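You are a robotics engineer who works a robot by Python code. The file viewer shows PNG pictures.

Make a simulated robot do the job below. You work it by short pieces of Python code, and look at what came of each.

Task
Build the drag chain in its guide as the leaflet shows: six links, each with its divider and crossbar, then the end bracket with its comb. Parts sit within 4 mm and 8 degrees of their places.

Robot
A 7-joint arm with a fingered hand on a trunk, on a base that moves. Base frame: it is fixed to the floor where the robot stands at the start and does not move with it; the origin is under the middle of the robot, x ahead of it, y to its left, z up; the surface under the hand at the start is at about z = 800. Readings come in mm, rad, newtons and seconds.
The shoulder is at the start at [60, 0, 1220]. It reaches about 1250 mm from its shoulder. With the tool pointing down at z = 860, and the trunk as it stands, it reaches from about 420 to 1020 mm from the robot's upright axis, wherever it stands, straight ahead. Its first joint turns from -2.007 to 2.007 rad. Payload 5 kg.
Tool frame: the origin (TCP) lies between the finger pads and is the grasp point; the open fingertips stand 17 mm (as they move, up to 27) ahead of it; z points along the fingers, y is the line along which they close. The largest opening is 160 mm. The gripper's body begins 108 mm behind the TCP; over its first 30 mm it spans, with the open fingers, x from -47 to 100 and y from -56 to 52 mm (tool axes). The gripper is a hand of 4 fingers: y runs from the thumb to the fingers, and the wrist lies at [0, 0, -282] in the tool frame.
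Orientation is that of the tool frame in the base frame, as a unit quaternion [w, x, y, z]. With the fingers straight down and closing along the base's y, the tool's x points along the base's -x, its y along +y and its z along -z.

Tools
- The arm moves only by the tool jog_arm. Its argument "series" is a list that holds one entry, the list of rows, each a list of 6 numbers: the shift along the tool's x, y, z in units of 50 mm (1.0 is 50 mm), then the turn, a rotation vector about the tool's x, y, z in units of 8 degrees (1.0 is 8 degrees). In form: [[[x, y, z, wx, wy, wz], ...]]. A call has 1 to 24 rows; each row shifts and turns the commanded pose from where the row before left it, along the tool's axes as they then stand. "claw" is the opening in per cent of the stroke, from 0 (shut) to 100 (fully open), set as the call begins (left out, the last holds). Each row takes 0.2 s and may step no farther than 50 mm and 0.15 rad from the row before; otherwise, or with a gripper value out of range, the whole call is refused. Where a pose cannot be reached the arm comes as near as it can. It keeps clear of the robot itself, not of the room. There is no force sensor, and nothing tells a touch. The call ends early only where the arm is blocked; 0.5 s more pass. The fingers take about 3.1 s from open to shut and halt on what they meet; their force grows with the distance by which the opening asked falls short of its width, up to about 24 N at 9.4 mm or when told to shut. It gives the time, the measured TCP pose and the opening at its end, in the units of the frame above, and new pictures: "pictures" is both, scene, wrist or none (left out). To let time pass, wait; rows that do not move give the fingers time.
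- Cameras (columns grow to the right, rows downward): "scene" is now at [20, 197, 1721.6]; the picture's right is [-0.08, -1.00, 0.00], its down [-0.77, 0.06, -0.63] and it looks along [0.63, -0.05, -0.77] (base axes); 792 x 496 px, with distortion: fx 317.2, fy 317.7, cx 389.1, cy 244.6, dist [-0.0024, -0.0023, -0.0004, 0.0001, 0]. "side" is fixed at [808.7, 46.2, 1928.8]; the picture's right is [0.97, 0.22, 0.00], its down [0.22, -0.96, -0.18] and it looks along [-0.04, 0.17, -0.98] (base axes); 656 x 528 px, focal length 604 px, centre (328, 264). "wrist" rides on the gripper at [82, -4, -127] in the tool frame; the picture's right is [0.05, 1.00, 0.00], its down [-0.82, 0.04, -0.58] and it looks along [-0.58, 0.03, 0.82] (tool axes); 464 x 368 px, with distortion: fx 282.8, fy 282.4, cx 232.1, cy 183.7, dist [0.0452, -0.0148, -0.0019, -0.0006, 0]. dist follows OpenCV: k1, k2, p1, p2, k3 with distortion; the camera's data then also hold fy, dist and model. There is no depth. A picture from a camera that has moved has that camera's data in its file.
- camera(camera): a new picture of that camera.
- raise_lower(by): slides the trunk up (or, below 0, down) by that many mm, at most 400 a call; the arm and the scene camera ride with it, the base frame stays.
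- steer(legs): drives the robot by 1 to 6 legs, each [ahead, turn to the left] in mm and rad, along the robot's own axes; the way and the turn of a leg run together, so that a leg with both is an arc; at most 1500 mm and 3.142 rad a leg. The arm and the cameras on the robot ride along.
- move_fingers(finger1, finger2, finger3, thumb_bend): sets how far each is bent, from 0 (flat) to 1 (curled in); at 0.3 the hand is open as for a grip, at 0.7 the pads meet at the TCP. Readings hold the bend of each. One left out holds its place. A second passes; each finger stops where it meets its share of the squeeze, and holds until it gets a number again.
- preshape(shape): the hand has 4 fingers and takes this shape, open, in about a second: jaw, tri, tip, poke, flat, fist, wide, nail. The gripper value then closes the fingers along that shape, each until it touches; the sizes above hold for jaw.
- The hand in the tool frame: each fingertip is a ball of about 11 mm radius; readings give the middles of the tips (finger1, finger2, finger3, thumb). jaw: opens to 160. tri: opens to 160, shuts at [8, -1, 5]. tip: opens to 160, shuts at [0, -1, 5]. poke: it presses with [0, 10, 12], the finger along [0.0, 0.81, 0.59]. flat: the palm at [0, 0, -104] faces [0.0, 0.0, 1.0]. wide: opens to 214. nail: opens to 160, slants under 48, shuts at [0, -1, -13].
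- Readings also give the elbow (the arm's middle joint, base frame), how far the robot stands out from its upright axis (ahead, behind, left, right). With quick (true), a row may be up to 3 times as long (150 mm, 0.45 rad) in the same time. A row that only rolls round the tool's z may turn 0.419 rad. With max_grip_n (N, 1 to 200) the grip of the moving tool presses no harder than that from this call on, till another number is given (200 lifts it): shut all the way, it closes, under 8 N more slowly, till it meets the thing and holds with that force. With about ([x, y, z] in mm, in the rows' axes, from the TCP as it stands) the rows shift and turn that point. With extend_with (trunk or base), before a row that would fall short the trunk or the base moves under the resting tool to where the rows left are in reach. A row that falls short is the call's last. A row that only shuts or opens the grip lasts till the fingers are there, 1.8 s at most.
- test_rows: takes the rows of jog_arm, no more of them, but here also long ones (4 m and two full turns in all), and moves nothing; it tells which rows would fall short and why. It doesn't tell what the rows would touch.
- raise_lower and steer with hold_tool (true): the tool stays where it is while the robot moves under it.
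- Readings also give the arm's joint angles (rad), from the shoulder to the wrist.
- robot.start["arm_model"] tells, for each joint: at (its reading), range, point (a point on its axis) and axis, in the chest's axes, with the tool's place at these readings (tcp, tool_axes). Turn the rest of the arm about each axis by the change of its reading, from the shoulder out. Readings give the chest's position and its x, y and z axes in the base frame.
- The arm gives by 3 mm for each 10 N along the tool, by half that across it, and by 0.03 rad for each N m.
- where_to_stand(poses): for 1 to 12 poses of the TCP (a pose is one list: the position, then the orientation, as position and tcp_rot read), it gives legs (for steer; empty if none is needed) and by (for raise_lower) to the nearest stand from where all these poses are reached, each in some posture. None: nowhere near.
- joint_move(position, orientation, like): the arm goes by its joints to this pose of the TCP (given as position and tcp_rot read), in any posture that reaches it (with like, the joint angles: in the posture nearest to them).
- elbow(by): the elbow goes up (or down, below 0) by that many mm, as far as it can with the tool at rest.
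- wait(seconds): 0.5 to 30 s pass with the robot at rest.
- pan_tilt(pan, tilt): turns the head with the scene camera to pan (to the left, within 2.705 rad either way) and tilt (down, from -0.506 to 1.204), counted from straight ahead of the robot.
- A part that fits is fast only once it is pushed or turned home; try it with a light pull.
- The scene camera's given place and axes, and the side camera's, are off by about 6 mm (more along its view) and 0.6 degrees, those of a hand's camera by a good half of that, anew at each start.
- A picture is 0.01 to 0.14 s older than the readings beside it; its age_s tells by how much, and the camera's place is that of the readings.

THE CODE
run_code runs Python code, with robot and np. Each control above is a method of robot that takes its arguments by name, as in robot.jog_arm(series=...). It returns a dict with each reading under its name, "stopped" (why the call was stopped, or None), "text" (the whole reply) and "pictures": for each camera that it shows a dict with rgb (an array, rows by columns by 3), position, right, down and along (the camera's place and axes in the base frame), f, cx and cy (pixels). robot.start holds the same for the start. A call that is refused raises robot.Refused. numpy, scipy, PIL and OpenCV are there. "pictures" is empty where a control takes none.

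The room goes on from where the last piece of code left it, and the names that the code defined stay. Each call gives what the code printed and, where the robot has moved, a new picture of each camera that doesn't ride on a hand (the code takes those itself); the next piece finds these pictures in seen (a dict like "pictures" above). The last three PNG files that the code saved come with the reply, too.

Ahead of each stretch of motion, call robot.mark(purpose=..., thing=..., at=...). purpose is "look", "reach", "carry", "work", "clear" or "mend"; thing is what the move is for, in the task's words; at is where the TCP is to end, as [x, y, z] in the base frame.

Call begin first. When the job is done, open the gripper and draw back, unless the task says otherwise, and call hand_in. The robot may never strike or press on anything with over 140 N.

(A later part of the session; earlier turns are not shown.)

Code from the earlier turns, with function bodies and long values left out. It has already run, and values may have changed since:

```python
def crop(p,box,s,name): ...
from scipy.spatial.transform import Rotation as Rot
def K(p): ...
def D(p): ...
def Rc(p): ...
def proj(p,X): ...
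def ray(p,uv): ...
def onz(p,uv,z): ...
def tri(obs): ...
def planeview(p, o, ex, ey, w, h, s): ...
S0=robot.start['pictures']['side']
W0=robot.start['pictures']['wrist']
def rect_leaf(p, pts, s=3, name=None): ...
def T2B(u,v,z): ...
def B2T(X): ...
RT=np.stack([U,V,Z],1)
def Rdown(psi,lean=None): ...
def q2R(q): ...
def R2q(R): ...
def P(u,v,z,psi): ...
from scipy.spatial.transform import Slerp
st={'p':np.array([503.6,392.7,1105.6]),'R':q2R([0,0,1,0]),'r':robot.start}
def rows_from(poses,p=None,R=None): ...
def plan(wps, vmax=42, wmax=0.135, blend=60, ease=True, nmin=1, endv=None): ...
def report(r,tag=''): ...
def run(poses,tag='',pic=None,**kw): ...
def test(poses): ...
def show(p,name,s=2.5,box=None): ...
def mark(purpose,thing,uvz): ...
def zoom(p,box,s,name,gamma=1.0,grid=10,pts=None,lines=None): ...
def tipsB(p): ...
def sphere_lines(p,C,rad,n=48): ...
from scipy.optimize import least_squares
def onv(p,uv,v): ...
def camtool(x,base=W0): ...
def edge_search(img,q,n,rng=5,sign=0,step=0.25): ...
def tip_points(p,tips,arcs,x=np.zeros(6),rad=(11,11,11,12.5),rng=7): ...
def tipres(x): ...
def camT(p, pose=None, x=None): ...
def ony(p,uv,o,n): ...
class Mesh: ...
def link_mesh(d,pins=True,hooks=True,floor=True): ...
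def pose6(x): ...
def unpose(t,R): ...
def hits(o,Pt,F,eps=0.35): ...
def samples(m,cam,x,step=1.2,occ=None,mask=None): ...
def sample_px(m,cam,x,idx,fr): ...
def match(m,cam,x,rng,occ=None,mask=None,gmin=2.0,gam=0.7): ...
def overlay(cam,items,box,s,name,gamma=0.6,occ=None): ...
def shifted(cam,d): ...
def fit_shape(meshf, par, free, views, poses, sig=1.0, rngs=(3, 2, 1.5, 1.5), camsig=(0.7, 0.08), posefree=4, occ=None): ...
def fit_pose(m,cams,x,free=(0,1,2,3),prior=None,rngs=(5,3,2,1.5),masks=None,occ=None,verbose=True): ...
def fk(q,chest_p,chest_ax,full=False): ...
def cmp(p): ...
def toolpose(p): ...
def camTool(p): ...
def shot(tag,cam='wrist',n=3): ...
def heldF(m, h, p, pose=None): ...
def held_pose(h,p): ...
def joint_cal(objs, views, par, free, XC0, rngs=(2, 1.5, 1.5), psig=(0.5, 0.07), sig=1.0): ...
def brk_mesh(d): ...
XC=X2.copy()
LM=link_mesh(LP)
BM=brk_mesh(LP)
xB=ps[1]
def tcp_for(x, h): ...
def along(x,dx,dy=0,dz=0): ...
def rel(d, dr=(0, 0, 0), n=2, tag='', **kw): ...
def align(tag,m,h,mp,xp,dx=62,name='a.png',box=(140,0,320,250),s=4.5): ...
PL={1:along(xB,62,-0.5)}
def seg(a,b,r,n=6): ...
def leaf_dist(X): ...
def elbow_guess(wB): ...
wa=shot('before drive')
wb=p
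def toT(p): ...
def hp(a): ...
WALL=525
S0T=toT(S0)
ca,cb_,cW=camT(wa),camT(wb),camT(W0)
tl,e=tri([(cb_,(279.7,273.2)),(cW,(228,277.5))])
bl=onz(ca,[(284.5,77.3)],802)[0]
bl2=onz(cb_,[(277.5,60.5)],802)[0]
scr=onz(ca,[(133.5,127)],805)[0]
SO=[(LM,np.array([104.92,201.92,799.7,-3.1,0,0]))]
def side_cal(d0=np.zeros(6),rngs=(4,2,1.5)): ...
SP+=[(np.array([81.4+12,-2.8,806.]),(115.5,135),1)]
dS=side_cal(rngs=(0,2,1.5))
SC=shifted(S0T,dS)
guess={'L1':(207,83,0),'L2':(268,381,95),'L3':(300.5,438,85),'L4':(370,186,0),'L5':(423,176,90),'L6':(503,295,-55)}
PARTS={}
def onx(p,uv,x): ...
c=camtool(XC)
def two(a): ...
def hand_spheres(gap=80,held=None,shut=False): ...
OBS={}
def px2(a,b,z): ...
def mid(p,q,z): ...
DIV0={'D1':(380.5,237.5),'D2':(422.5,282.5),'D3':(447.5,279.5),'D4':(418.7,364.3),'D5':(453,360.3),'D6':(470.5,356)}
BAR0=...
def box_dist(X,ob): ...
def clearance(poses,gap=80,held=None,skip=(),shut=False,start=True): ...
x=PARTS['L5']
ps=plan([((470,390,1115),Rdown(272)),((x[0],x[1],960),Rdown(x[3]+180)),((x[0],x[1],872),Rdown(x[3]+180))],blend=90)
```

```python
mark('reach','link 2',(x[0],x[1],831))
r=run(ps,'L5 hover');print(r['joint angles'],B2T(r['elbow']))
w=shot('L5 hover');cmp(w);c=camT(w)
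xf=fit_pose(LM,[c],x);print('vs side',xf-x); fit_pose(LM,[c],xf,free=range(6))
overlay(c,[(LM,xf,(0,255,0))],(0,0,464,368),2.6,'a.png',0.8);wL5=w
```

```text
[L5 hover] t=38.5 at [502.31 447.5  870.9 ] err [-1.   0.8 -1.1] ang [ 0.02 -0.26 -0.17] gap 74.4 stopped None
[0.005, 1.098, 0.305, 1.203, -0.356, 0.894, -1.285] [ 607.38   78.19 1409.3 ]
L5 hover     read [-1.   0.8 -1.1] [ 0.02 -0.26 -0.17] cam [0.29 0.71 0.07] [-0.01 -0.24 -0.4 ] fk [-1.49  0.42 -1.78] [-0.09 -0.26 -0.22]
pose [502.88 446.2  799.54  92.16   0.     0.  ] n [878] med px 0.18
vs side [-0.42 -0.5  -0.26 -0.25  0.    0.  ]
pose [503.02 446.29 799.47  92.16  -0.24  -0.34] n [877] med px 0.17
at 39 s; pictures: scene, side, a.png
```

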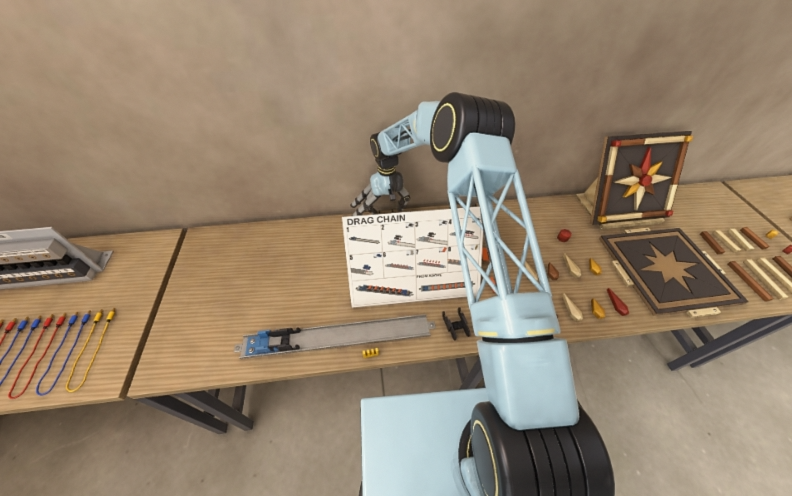

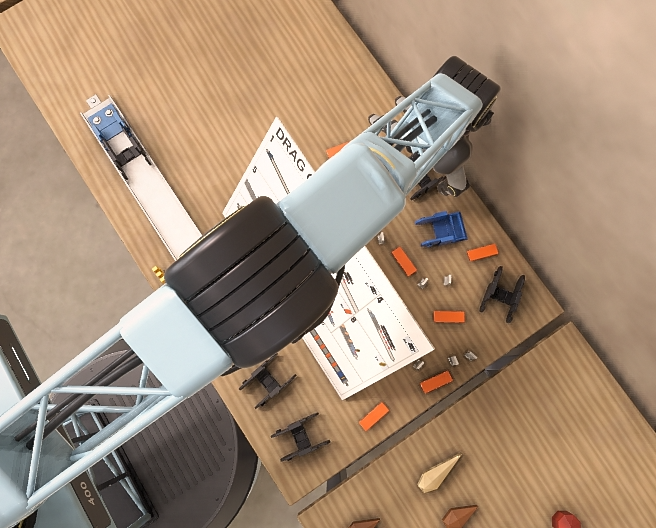

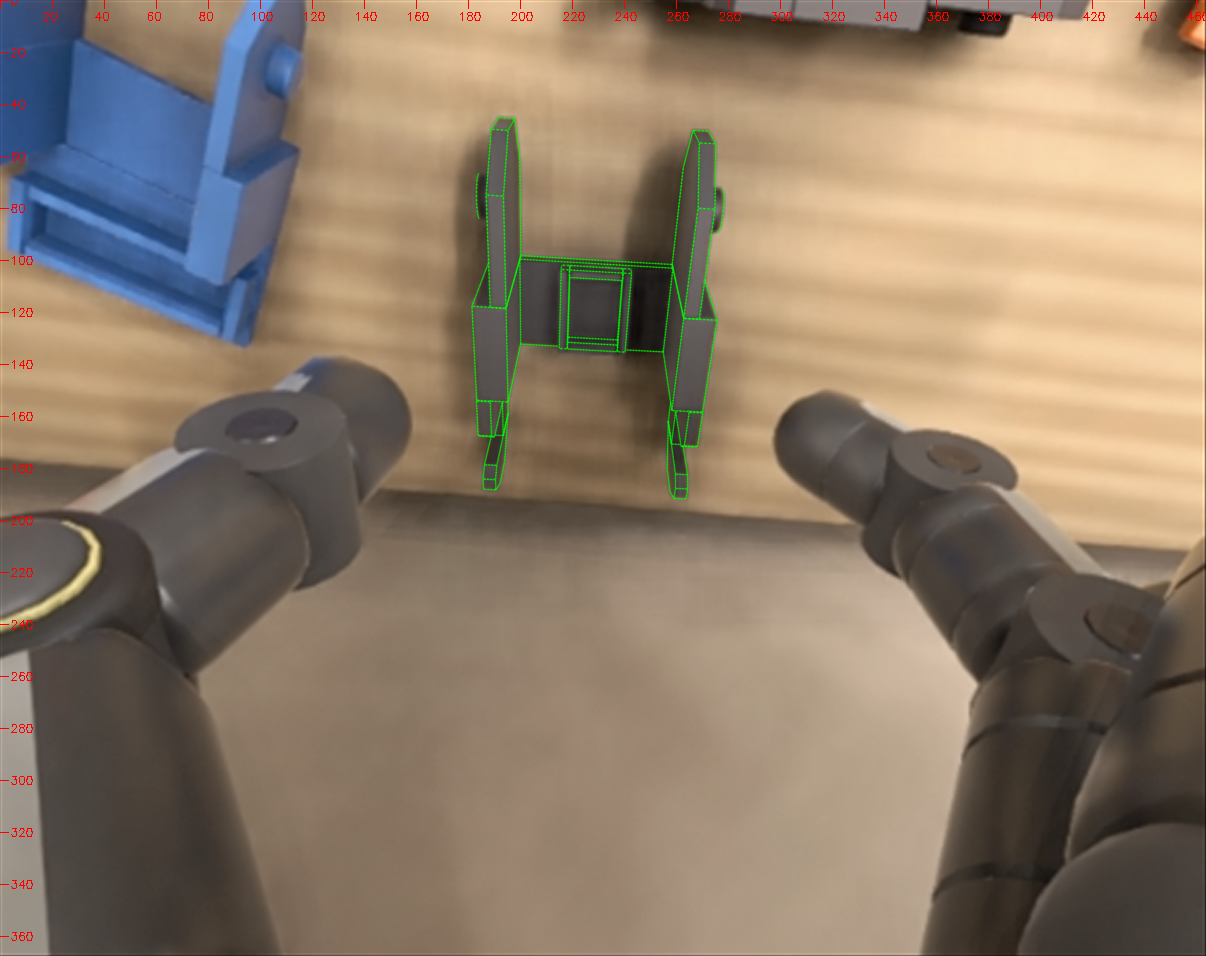

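```python
def grip(tag,**kw):
    r=run([(st['p'].copy(),st['R'])],tag,claw=0,**kw);return r
def inhand(tag,m,xworld,name=None):
    w=shot(tag);t,R=toolpose(w);tw,Rw=pose6(xworld);Rt=RT.T@R;h0=unpose(Rt.T@(tw-B2T(t)),Rt.T@Rw)
    h=fit_pose(m,[camTool(w)],h0,free=range(6))
    if name: overlay(camTool(w),[(m,h,(0,255,0))],(60,20,400,290),3.2,name,0.7)
    return w,h
R_=Rdown(xf[3]+180)
r=run(plan([((xf[0]+0.5,xf[1],831.5),R_)],vmax=14),'L5 down')
r=grip('L5 grip')
w,h=inhand('L5 grip',LM,xf,'a.png');cmp(w)
del OBS['L5']
tgt=along(PL[1],62,0.3);tgt[3]=0
tg=tcp_for(along(tgt,0,0,38),h);print(tg[0])
ps=plan([((xf[0],xf[1]-3,890),R_),((255,350,905),Rdown(222)),((tg[0][0],tg[0][1]+5,890),tg[1]),tg],blend=110)
print(len(ps),clearance(ps,gap=52,held=True),test(ps))
```

```text
[L5 down] t=40.0 at [503.91 446.82 830.9 ] err [ 0.53  0.61 -0.6 ] ang [ 0.02 -0.26  0.08] gap 74.4 stopped None
[L5 grip] t=41.8 at [504.47 446.52 830.9 ] err [ 1.09  0.31 -0.6 ] ang [ 0.02 -0.26  0.08] gap 49.8 stopped None
pose [   0.26    0.88   30.19 -179.72    0.78 -180.43] n [870] med px 0.19
L5 grip      read [ 1.09  0.31 -0.6 ] [ 0.02 -0.26  0.08] cam [ 2.37  0.48 -1.53] [ 0.08 -0.34 -0.03] fk [ 0.68  0.77 -1.01] [ 0.02 -0.19  0.1 ]
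[206.02  -4.05 871.73]
18 {'leaflet': (49.1, 11, [0.0, 0.0, -176.0]), 'wall': (22.8, 0, [0.0, 0.0, -150.0]), 'table': (0.5, 0, [-32.0, -14.0, 14.0]), 'forearm': (97.7, 0, None), 'L4': (18.9, 2, [32.0, -14.0, 14.0])} every row is in reach
fingertips at the last pose, as now bent (base frame): [[428.0, 419.0, 874.0], [401.0, 346.0, 866.0], [475.0, 382.0, 875.0], [352.0, 294.0, 868.0]]
at 42 s; pictures: scene, side, a.png
```

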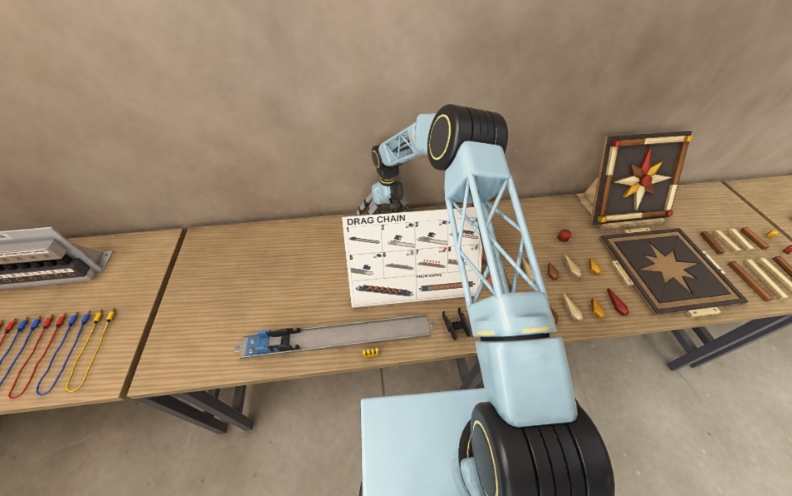

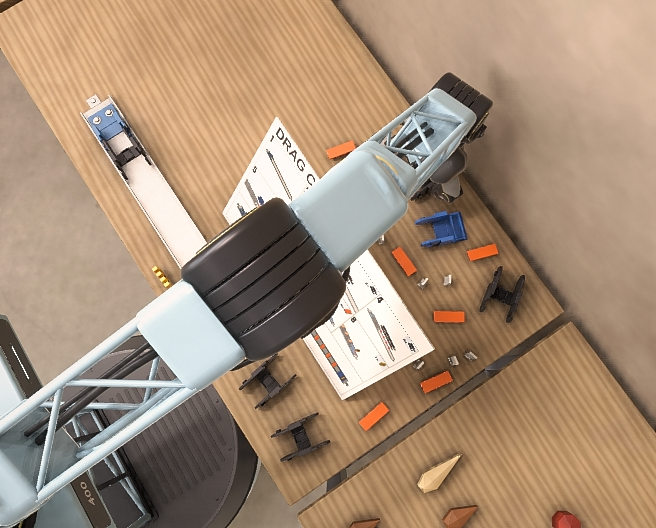

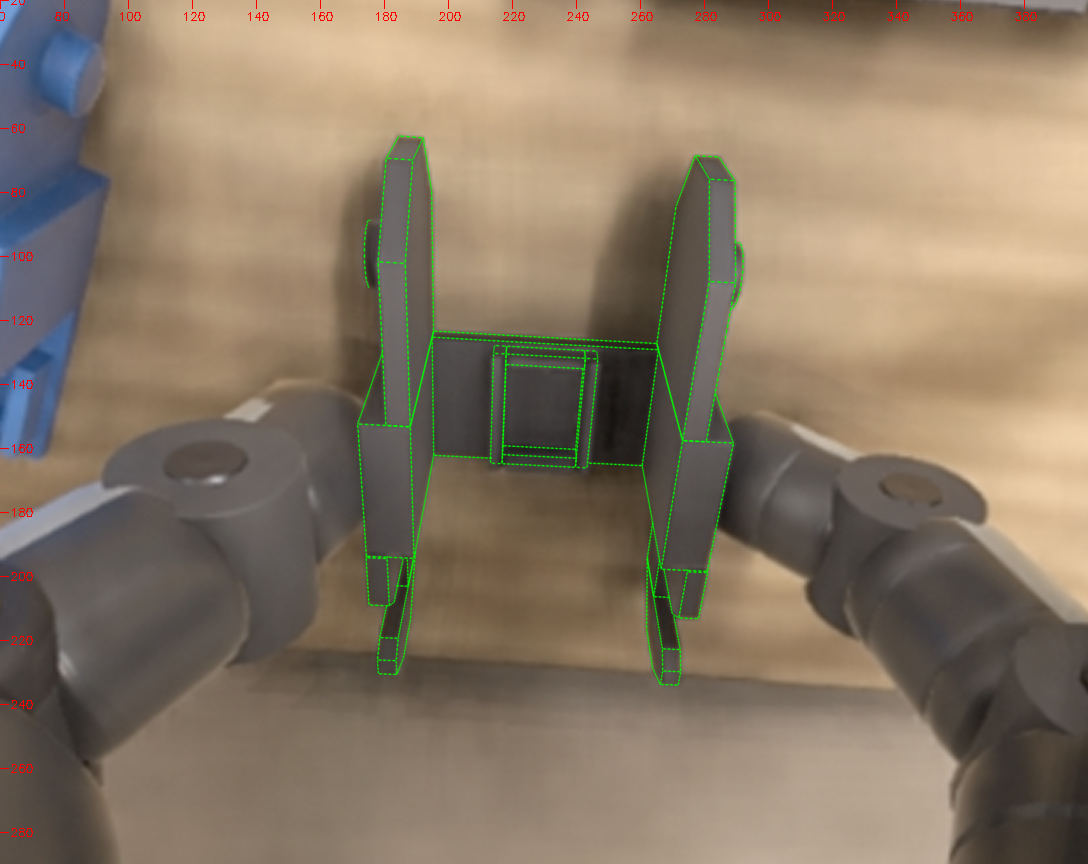

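```python
def wrap(e): e=np.array(e,float);e[3:]=(e[3:]+180)%360-180;return e
def align(tag,m,h,mp,xp,dx=62,name='a.png',box=(120,0,340,260),s=4.2,free=(0,1,2,3),extra=None):
    w=shot(tag);h=fit_pose(m,[camTool(w)],h,free=range(6),rngs=(3,2,1.5));occ=heldF(m,h,w);c=camT(w)
    if extra is not None: occ=np.vstack([occ,extra])
    xb=fit_pose(mp,[c],xp,occ=occ,free=free,prior=[3,3,2,0.3,1,1],rngs=(4,3,2,1.5));xl=held_pose(h,w);e=wrap(xl-along(xb,dx));print('part - place',e)
    overlay(c,[(mp,xb,(0,255,0))],box,s,name,0.6,occ=occ);return w,h,e,xb,xl
def faces(m,x): t,R=pose6(x);return m.F@R.T+t
mark('carry','link 2',(tg[0][0],tg[0][1],tg[0][2]-38))
r=run(ps,'L5 carry');print(r['joint angles'])
w,h,e,xb,xl=align('L5 over',LM,h,LM,PL[1],extra=faces(BM,xB));cmp(w)
```

```text
[L5 carry] t=45.9 at [205.73  -6.63 870.7 ] err [-0.28 -2.58 -1.03] ang [-0.07 -0.14  0.11] gap 49.9 stopped None
[-0.906, 0.696, -0.072, 2.121, 0.157, 0.316, 0.653]
pose [   0.35    0.88   30.43 -179.84    0.32 -180.29] n [880] med px 0.18
pose [143.24  -2.89 802.55  -0.03   0.     0.  ] n [325] med px 0.17
part - place [ 0.29 -2.78 37.52  0.2   0.31  0.12]
L5 over      read [-0.28 -2.58 -1.03] [-0.07 -0.14  0.11] cam [ 1.05 -3.38 -1.92] [-0.   -0.2  -0.05] fk [-0.15 -2.28 -0.78] [ 0.01 -0.12  0.08]
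at 46 s; pictures: scene, side, a.png
```

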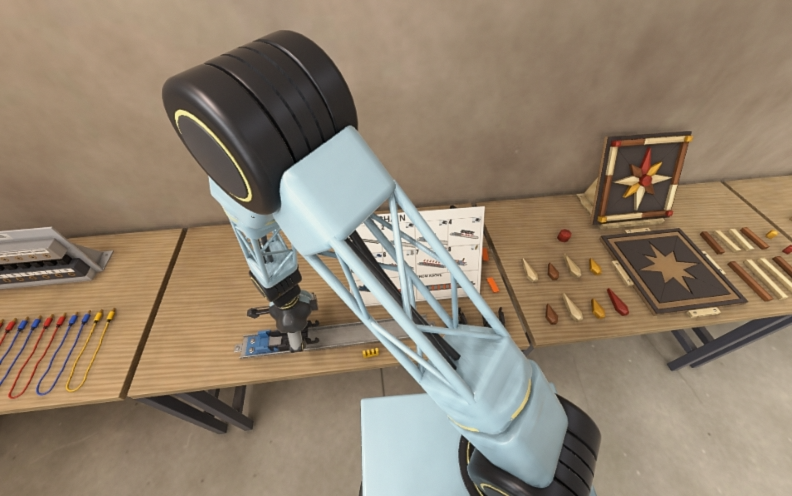

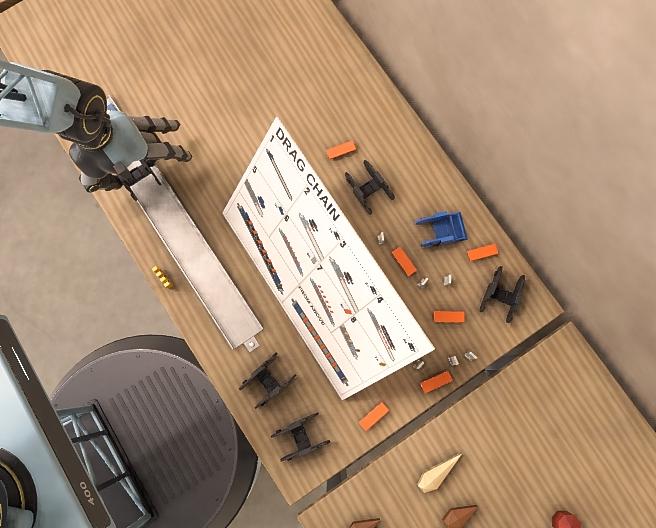

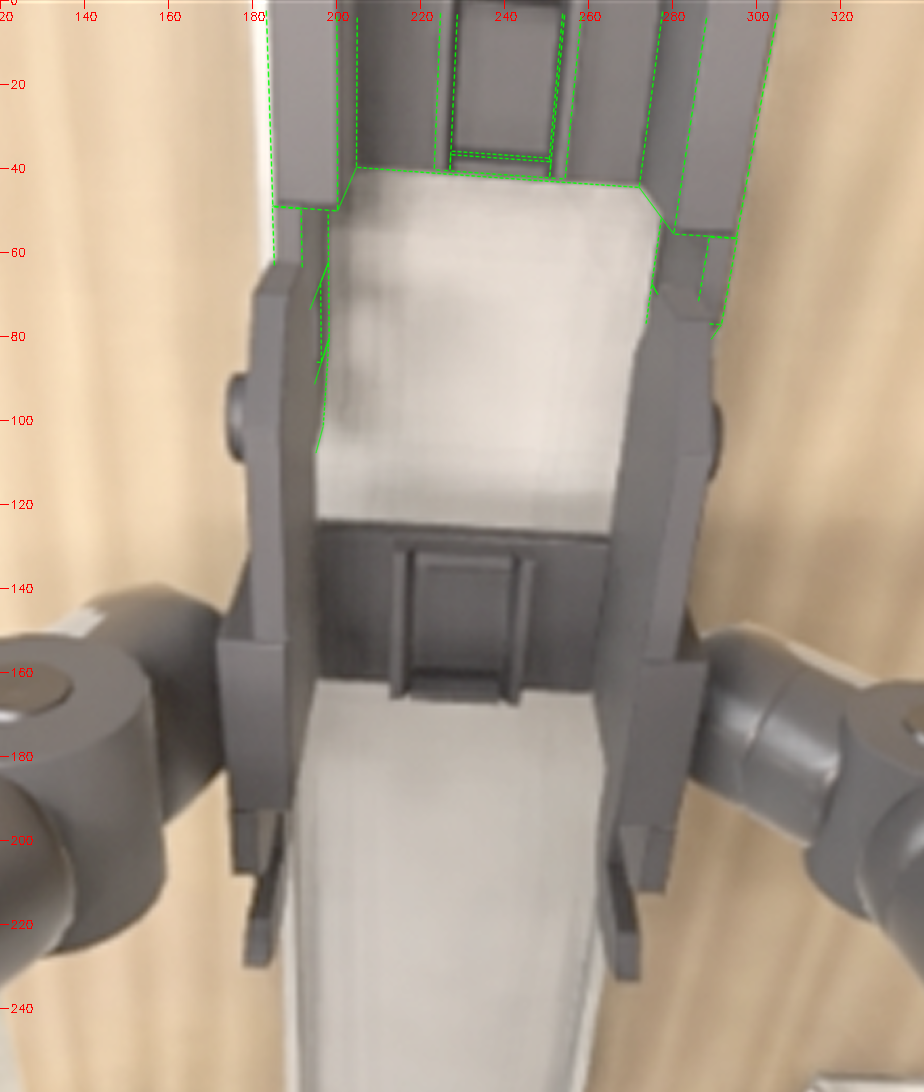

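```python
def trim(e,zto,tag,gain=0.85,n=3):
    return rel((-e[0]*gain,-e[1]*gain,zto-e[2]),dr=(0,0,-e[3]*0.7),n=n,tag=tag)
r=trim(e,34.3,'L5 trim')
w,h,e,xb,xl=align('L5 trim',LM,h,LM,PL[1],extra=faces(BM,xB));cmp(w)
```

```text
[L5 trim] t=46.8 at [204.63  -1.22 867.6 ] err [-1.14  0.47 -0.92] ang [-0.    0.01 -0.11] gap 49.9 stopped None
pose [   0.39    0.88   30.38 -179.8     0.31 -180.3 ] n [884] med px 0.20
pose [142.58  -3.   802.9   -0.13   0.     0.  ] n [318] med px 0.18
part - place [-0.11  2.71 34.38 -0.11  0.38  0.11]
L5 trim      read [-1.14  0.47 -0.92] [-0.    0.01 -0.11] cam [ 0.4  -1.44 -0.56] [-0.06 -0.16 -0.21] fk [-0.89  1.42 -1.16] [-0.   -0.11 -0.26]
at 47 s; pictures: scene, side, a.png
```

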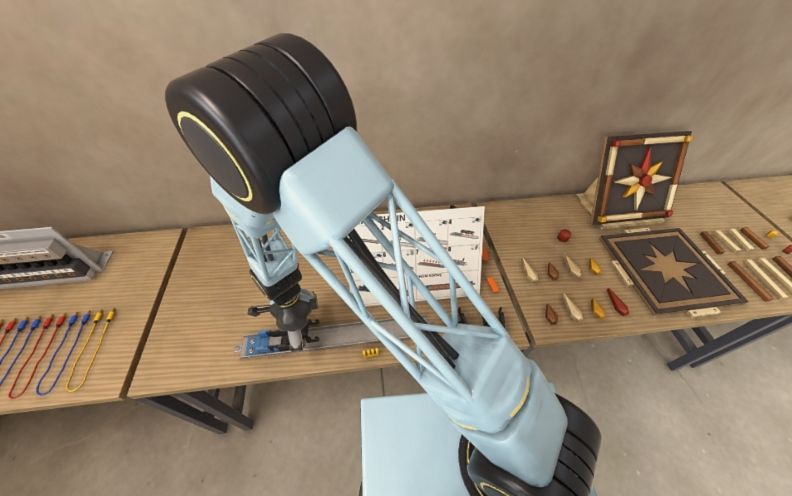

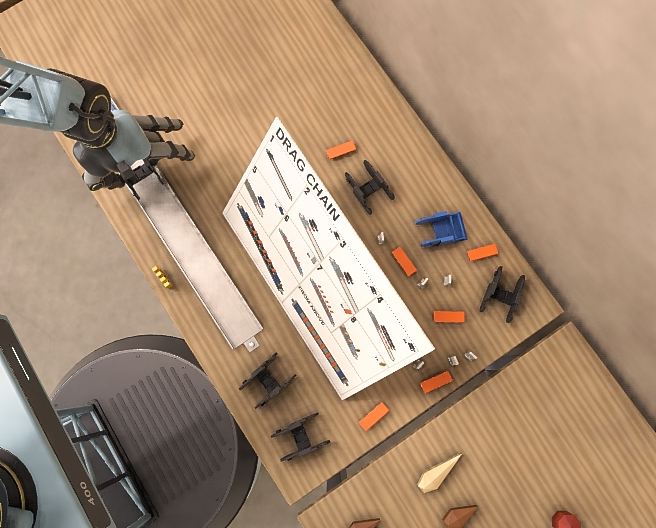

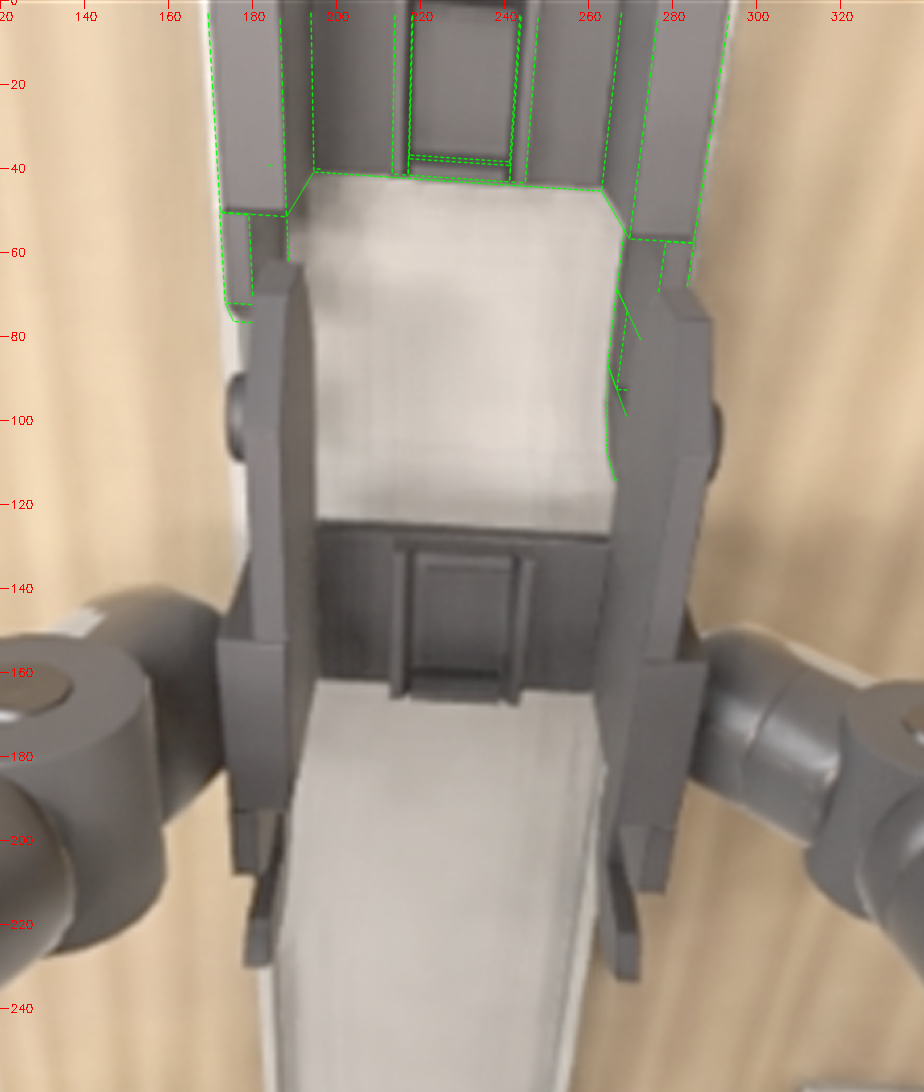

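```python
def glide(d,dr=(0,0,0),fr=(0.45,0.8,0.95,1.0),tag='',**kw):
    R=Rot.from_rotvec(RT@np.radians(dr)).as_matrix()@st['R'];p1=st['p']+RT@np.array(d,float)
    sl=Slerp([0,1],Rot.from_matrix(np.array([st['R'],R])))
    return run([(st['p']+(p1-st['p'])*f,sl([f]).as_matrix()[0]) for f in fr],tag,**kw)
def armerr(w): t,R=toolpose(w);return RT.T@(t-w['cp'])
r=glide((0.0,-2.55,-0.8),tag='L5 trim2')
w,h,e,xb,xl=align('L5 trim2',LM,h,LM,PL[1],extra=faces(BM,xB));print(armerr(w))
```

```text
[L5 trim2] t=47.8 at [205.6   -4.15 867.4 ] err [-0.17  0.09 -0.32] ang [-0.    0.01 -0.11] gap 49.9 stopped None
pose [   0.32    0.9    30.49 -179.83    0.39 -180.24] n [889] med px 0.19
pose [143.03  -2.84 802.83   0.1    0.     0.  ] n [287] med px 0.16
part - place [ 0.12 -0.47 33.11 -0.3   0.32  0.21]
[ 0.08 -0.1  -1.3 ]
at 48 s; pictures: scene, side, a.png
```

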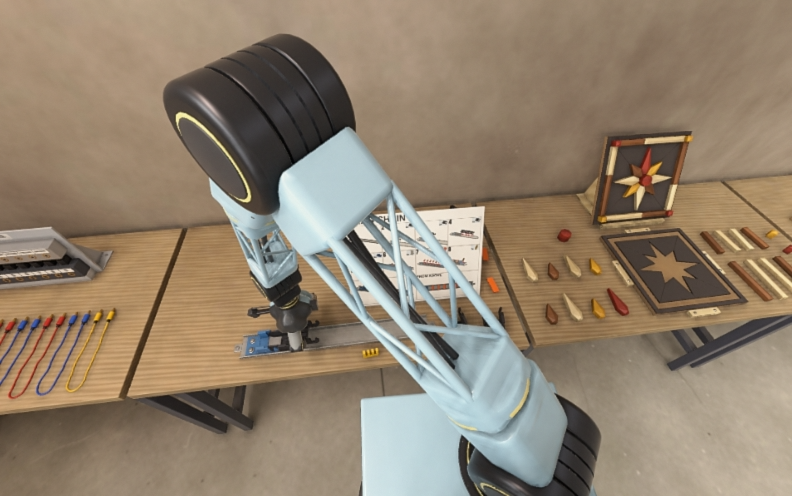

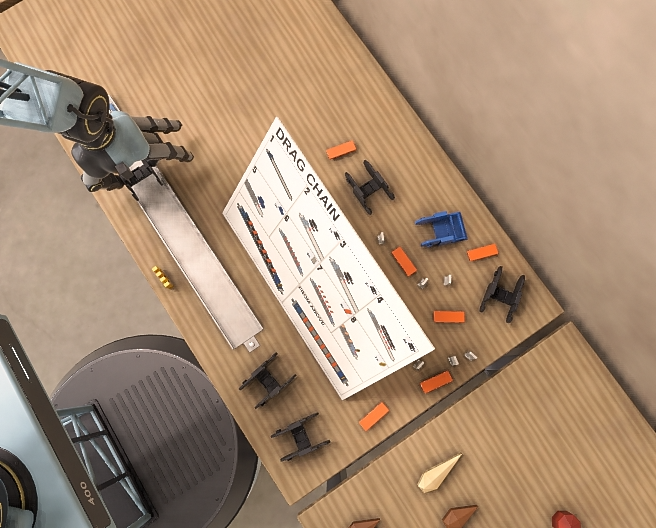

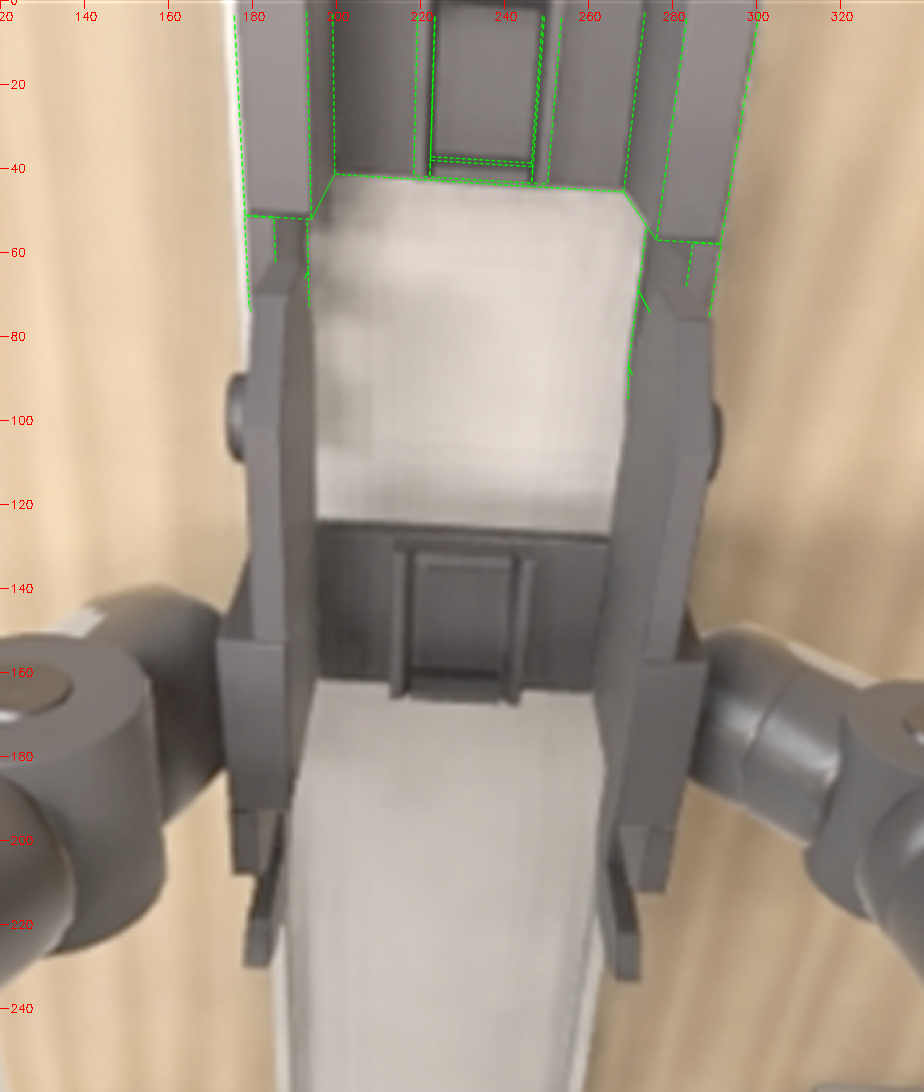

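```python
def steps(ds,tag,**kw):
    p0=st['p'].copy();return run([(p0+RT@np.array(d,float),st['R']) for d in ds],tag,**kw)
def enter_and_seat(name,m,h,mp,xp,e,extra=None,gain=0.8):
    yp=e[1]-31*np.radians(e[3]);du,dv=-e[0]*gain,-yp*gain;z0=e[2]
    zs=[z0-0.6,min(31.5,z0-2),29,26,23]
    r=steps([(du,dv,z-z0) for z in zs],name+' enter')
    w,h2,e2,xb,xl=align(name+' enter',m,h,mp,xp,extra=extra);dh=wrap(h2-h)
    if e2[2]>25.5 or np.abs(dh[3:]).max()>1.5 or abs(e2[1])>1.3: print('NOT IN',dh);return False,h2,e2
    du=-e2[0]*gain;z0=e2[2]
    r=steps([(du,0,z-z0) for z in [19,14.5,10,6,3,0.5,-1.5,-2.5]],name+' seat')
    w,h3,e3,xb,xl=align(name+' seat',m,h2,mp,xp,extra=extra)
    return (abs(e3[2])<1.2 and np.abs(e3[3:]).max()<2),h3,e3
mark('work','link 2',(205.5,-3.5,833))
ok,h,e=enter_and_seat('L5',LM,h,LM,PL[1],e,extra=faces(BM,xB));print(ok)
if ok:
    mark('clear','link 2',(205.5,-3.5,890))
    r=steps([(0,0,1.5)],'L5 open',claw=47);print(r['fingertips'])
    w=shot('L5 open');c=camT(w)
    x2=fit_pose(LM,[c],along(PL[1],62),occ=faces(LM,PL[1]));x1=fit_pose(LM,[c],PL[1],occ=np.vstack([faces(LM,x2),faces(BM,xB)]));print('rel',x2-along(x1,62));show(w,'b.png')
```

```text
[L5 enter] t=49.1 at [204.69  -3.62 856.5 ] err [-0.98  0.36 -1.11] ang [-0.11 -0.03 -0.11] gap 49.9 stopped None
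pose [   0.28    0.89   30.53 -179.83    0.4  -180.23] n [894] med px 0.18
pose [142.66  -2.59 803.12  -0.04   0.     0.  ] n [266] med px 0.18
part - place [-0.56  0.49 23.65 -0.16  0.26  0.15]
[L5 seat] t=50.9 at [206.04  -3.6  834.  ] err [-0.08  0.39  2.54] ang [-0.    0.01 -0.11] gap 49.6 stopped None
pose [   0.      0.91   30.25 -179.88    0.96 -180.41] n [861] med px 0.19
pose [143.05  -2.76 803.72  -0.09   0.     0.  ] n [319] med px 0.19
part - place [ 0.21 -0.32 -0.59 -0.09 -0.29 -0.02]
True
[L5 open] t=51.5 at [205.19  -3.71 832.6 ] err [-0.93  0.28 -0.36] ang [-0.    0.01 -0.11] gap 53.5 stopped None
[[29.7, 108.7, -0.4], [0.2, 37.3, 7.5], [-30.2, 94.2, 4.6], [0.5, -39.1, 4.5]]
pose [204.98  -2.41 802.62  -0.08   0.     0.  ] n [817] med px 0.19
pose [142.85  -3.06 803.3    0.02   0.     0.  ] n [306] med px 0.16
rel [ 0.13  0.63 -0.68 -0.1   0.    0.  ]
at 52 s; pictures: scene, side, a.png, b.png
```

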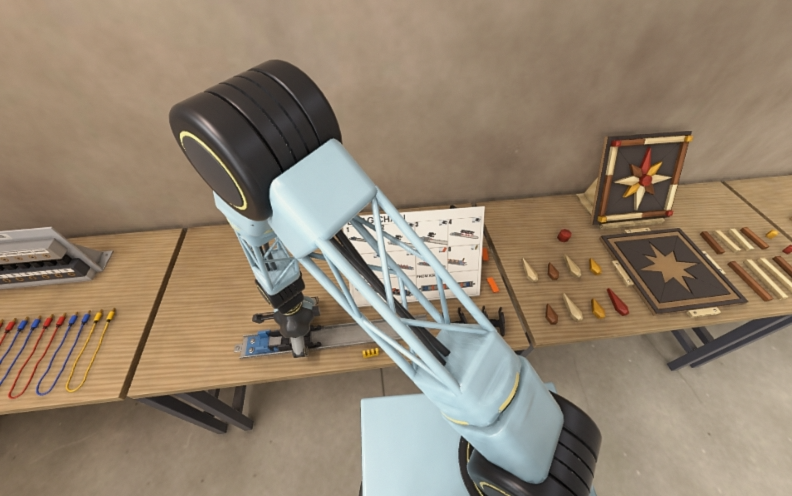

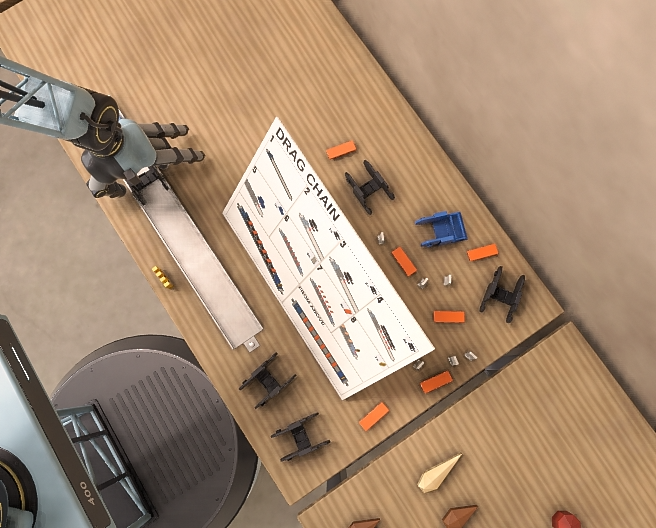

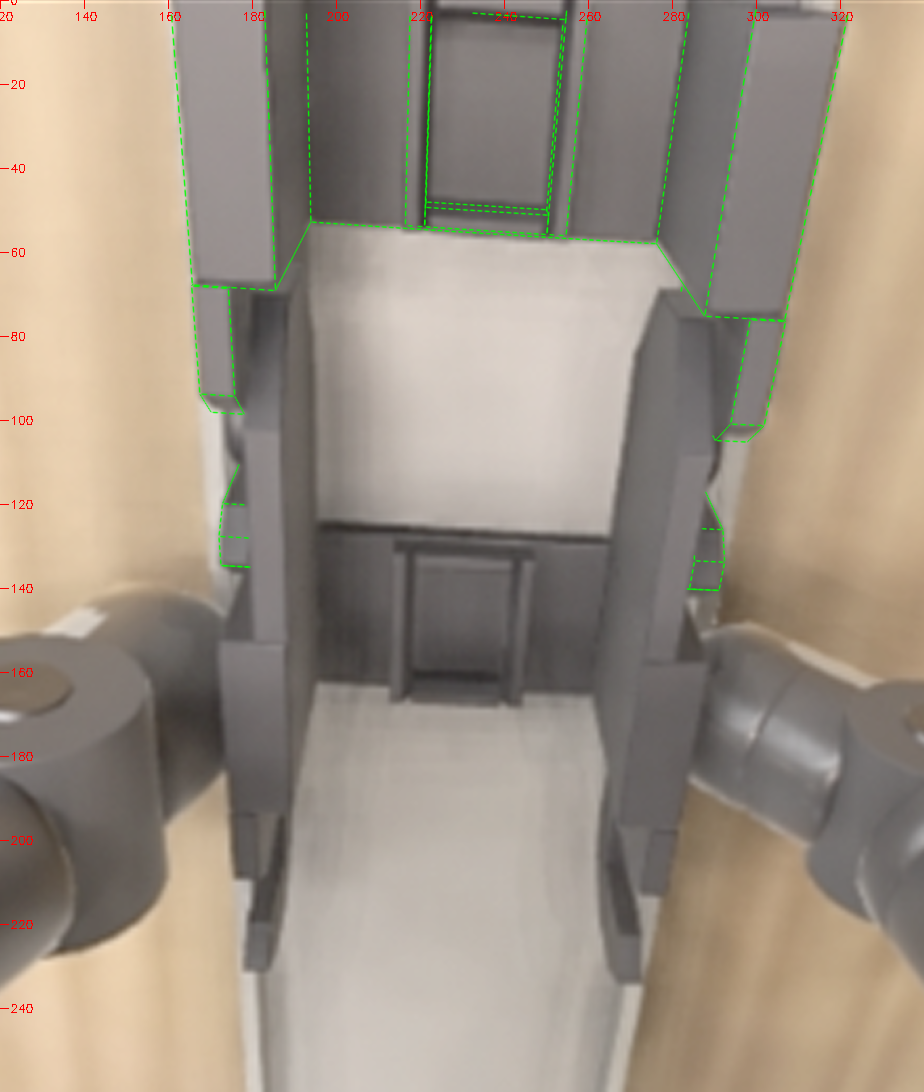

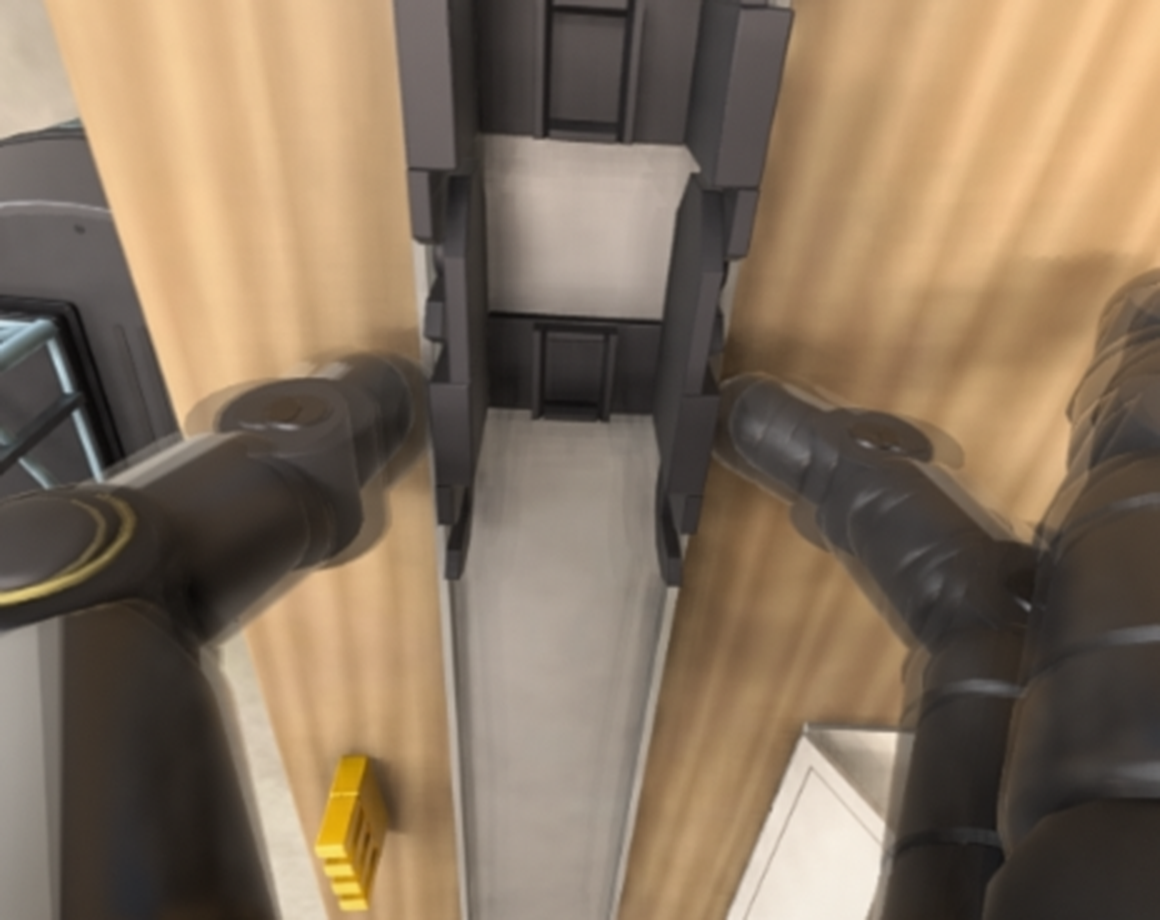

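```python
PL[2]=np.array([205.3,-2.5,803.1,-0.08,0,0]);PL[1]=np.array([143.1,-3.0,803.1,-0.03,0,0])
def plan(wps,vmax=46,wmax=0.14,blend=60,v0=(0.35,0.75),tail=0.6,vend=0.9,blends=None):
    pts=[st['p']]+[T2B(*w[0]) for w in wps]; Rs=[st['R']]+[w[1] for w in wps];n=len(wps)
    L=[max(np.linalg.norm(pts[i+1]-pts[i]),1e-3) for i in range(n)]
    A=[np.linalg.norm(Rot.from_matrix(Rs[i].T@Rs[i+1]).as_rotvec()) for i in range(n)]
    c=np.r_[0,np.cumsum([max(l/vmax,a/wmax) for l,a in zip(L,A)])]
    s=np.linspace(0,c[-1],3001); Pp=np.stack([np.interp(s,c,[p[k] for p in pts]) for k in range(3)],1)
    for i in range(1,n):
        bl=blend if blends is None else blends[i-1]
        b0=min(bl/L[i-1],0.5 if i>1 else 0.65)*(c[i]-c[i-1]); b1=min(bl/L[i],0.5 if i<n-1 else 0.65)*(c[i+1]-c[i])
        a=pts[i]+(pts[i-1]-pts[i])*b0/(c[i]-c[i-1]); e=pts[i]+(pts[i+1]-pts[i])*b1/(c[i+1]-c[i])
        m=(s>=c[i]-b0)&(s<=c[i]+b1); t=((s[m]-(c[i]-b0))/(b0+b1))[:,None]
        Pp[m]=(1-t)**2*a+2*t*(1-t)*pts[i]+t*t*e
    sl=Slerp(c,Rot.from_matrix(np.array(Rs))); RR=sl(np.clip(s,0,c[-1]))
    dl=np.linalg.norm(np.diff(Pp,axis=0),axis=1); da=(RR[:-1].inv()*RR[1:]).magnitude()
    cc=np.r_[0,np.cumsum(np.maximum(np.maximum(dl/vmax,da/wmax),1e-9))]; tot=cc[-1]
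    tl=[]
    if tail:
        v=vend/vmax
        while v<0.8: tl.append(v);v/=(1-tail)
    else: tl=[0.4,0.8]
    N=2
    while True:
        w=np.ones(N)
        for i,v in enumerate(v0):
            if i<N: w[i]=min(w[i],v)
        for i,v in enumerate(tl):
            if i<N: w[N-1-i]=min(w[N-1-i],v)
        if w.sum()>=tot: break
        N+=1
    ss=np.interp(np.cumsum(w)/w.sum()*tot,cc,s); ss[-1]=c[-1]
    return [(np.array([np.interp(x,s,Pp[:,k]) for k in range(3)]),sl([min(x,c[-1])]).as_matrix()[0]) for x in ss]
def run_long(poses,tag,**kw):
    if len(poses)<=24: return run(poses,tag,**kw)
    k=len(poses)-max(8,len(poses)-24);r=run(poses[:k],tag+' a',**kw)
    if r['stopped']: return r
    return run(poses[k:],tag)
x=PARTS['L4'].copy();x[:2]-=0.4;R_=Rdown(x[3]+180);g=(x[0],x[1]+0.5,831.3)
ps=plan([((205.3,-3,900),Rdown(180)),((235,335,905),R_),((g[0],g[1],900),R_),(g,R_)],blends=[45,110,45])
print(len(ps),clearance(ps,gap=75,skip=['L4']),test(ps[:24]))
mark('reach','link 3',g)
r=run_long(ps,'L4 reach')
w=shot('L4 at');print(armerr(w));c=camT(w);xf=fit_pose(LM,[c],x);print('link from TCP',xf[:3]-B2T(toolpose(w)[0]));show(w,'a.png');wL4=w
```

```text
19 {'leaflet': (46.2, 12, [0.0, 0.0, -150.0]), 'table': (14.3, 19, [0.0, -50.0, 4.0]), 'forearm': (53.5, 19, None)} every row is in reach
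fingertips at the last pose, as now bent (base frame): [[860.0, 505.0, 837.0], [836.0, 437.0, 825.0], [903.0, 463.0, 837.0], [770.0, 367.0, 828.0]]
[L4 reach] t=56.4 at [460.49 347.57 832.2 ] err [-1.23  0.01  0.9 ] ang [ 0.    0.   -0.28] gap 74.0 stopped None
[-2.15 -0.83  0.21]
pose [462.13 348.   799.5   -0.28   0.     0.  ] n [877] med px 0.21
link from TCP [  2.56   1.27 -32.01]
at 56 s; pictures: scene, side, a.png
```

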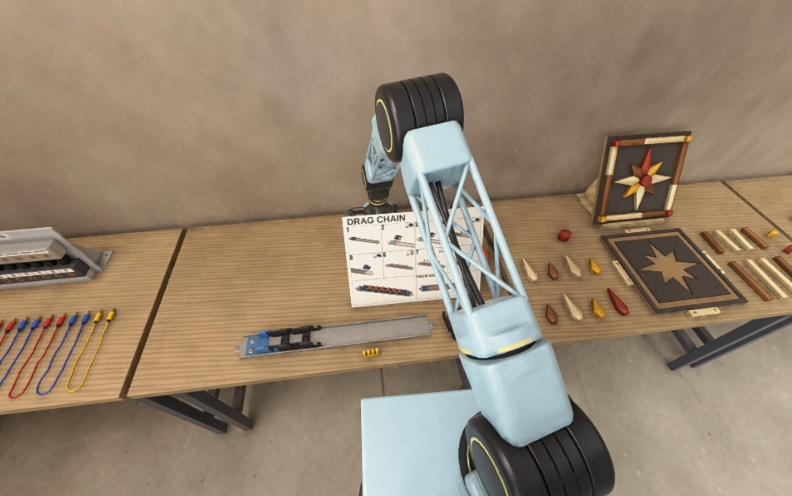

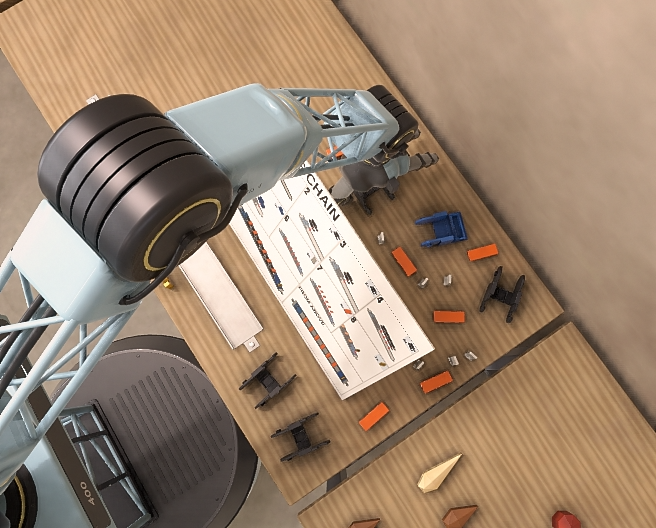

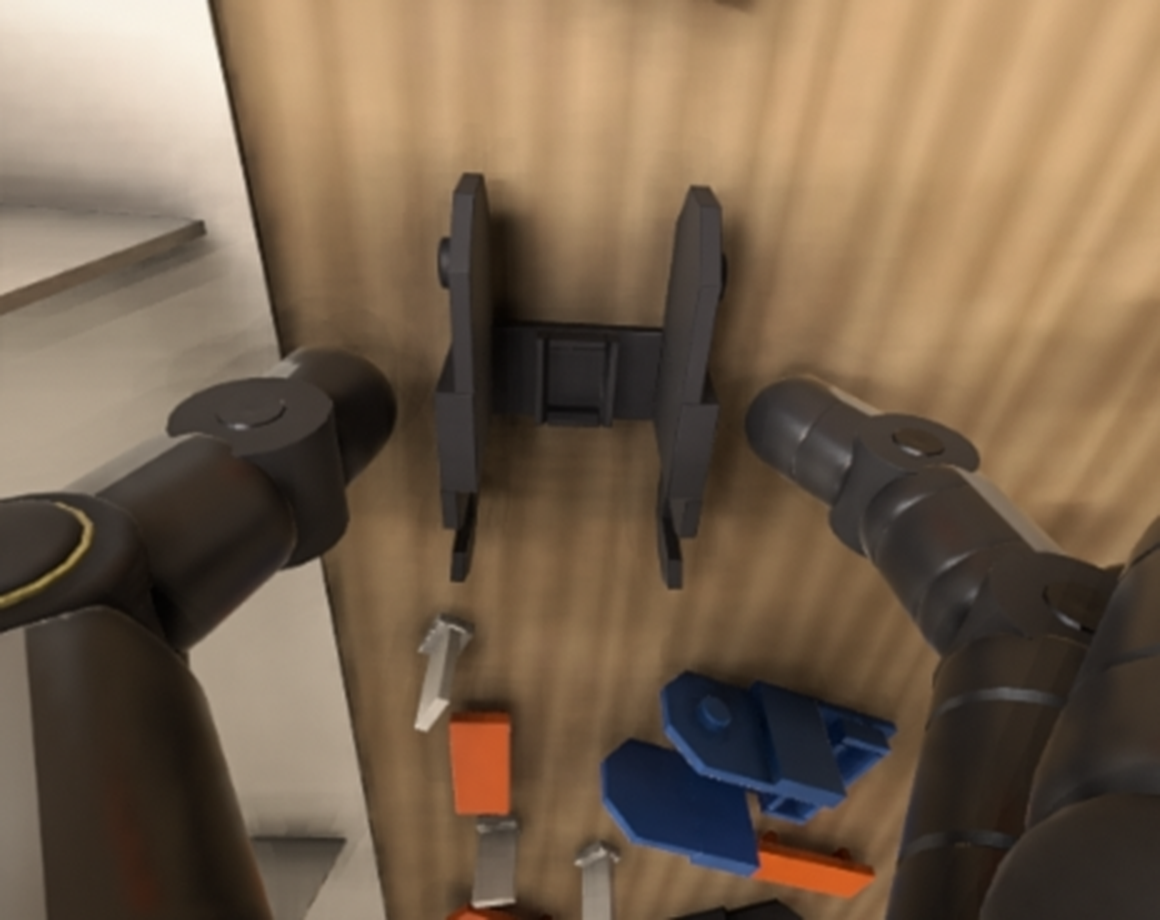

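```python
r=grip('L4 grip')
w,h=inhand('L4 grip',LM,xf);del OBS['L4']
tgt=along(PL[2],62);tgt[3]=0
tg=tcp_for(along(tgt,0,0,36.5),h);print(tg[0])
ps=plan([((g[0],g[1],895),R_),((240,345,905),Rdown(180)),((245,60,905),tg[1]),((tg[0][0],tg[0][1],900),tg[1]),tg],blends=[45,110,60,30])
print(len(ps),clearance(ps,gap=52,held=True),test(ps[:24]))
mark('carry','link 3',(tg[0][0],tg[0][1],tg[0][2]-36.5))
r=run_long(ps,'L4 carry');print(r['joint angles'])
w,h,e,xb,xl=align('L4 over',LM,h,LM,PL[2],extra=faces(LM,PL[1]));print(armerr(w))
```

```text
[L4 grip] t=58.3 at [459.58 347.81 830.  ] err [-2.14  0.25 -1.3 ] ang [ 0.    0.   -0.28] gap 51.1 stopped None
pose [ -2.69   0.74  30.61 180.01   0.5  180.19] n [897] med px 0.22
[264.88  -3.23 870.24]
18 {'leaflet': (42.1, 18, [-30.0, 124.0, -14.0]), 'table': (0.3, 0, [-32.0, -14.0, 14.0]), 'forearm': (53.5, 0, None)} every row is in reach
fingertips at the last pose, as now bent (base frame): [[470.0, 378.0, 869.0], [444.0, 307.0, 864.0], [517.0, 340.0, 872.0], [394.0, 253.0, 867.0]]
[L4 carry] t=62.5 at [264.72  -4.86 869.8 ] err [-0.16 -1.63 -0.44] ang [0.19 0.11 0.03] gap 51.1 stopped None
[-0.799, 0.668, -0.049, 2.211, 0.15, 0.258, 0.572]
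pose [ -2.42   0.77  30.51 180.04   0.68 179.98] n [874] med px 0.20
pose [204.43  -2.4  803.81   0.13   0.     0.  ] n [313] med px 0.17
part - place [ 1.16 -1.26 35.54 -0.16 -0.08 -0.03]
[ 0.61 -1.07 -0.35]
at 62 s; pictures: scene, side, a.png
```

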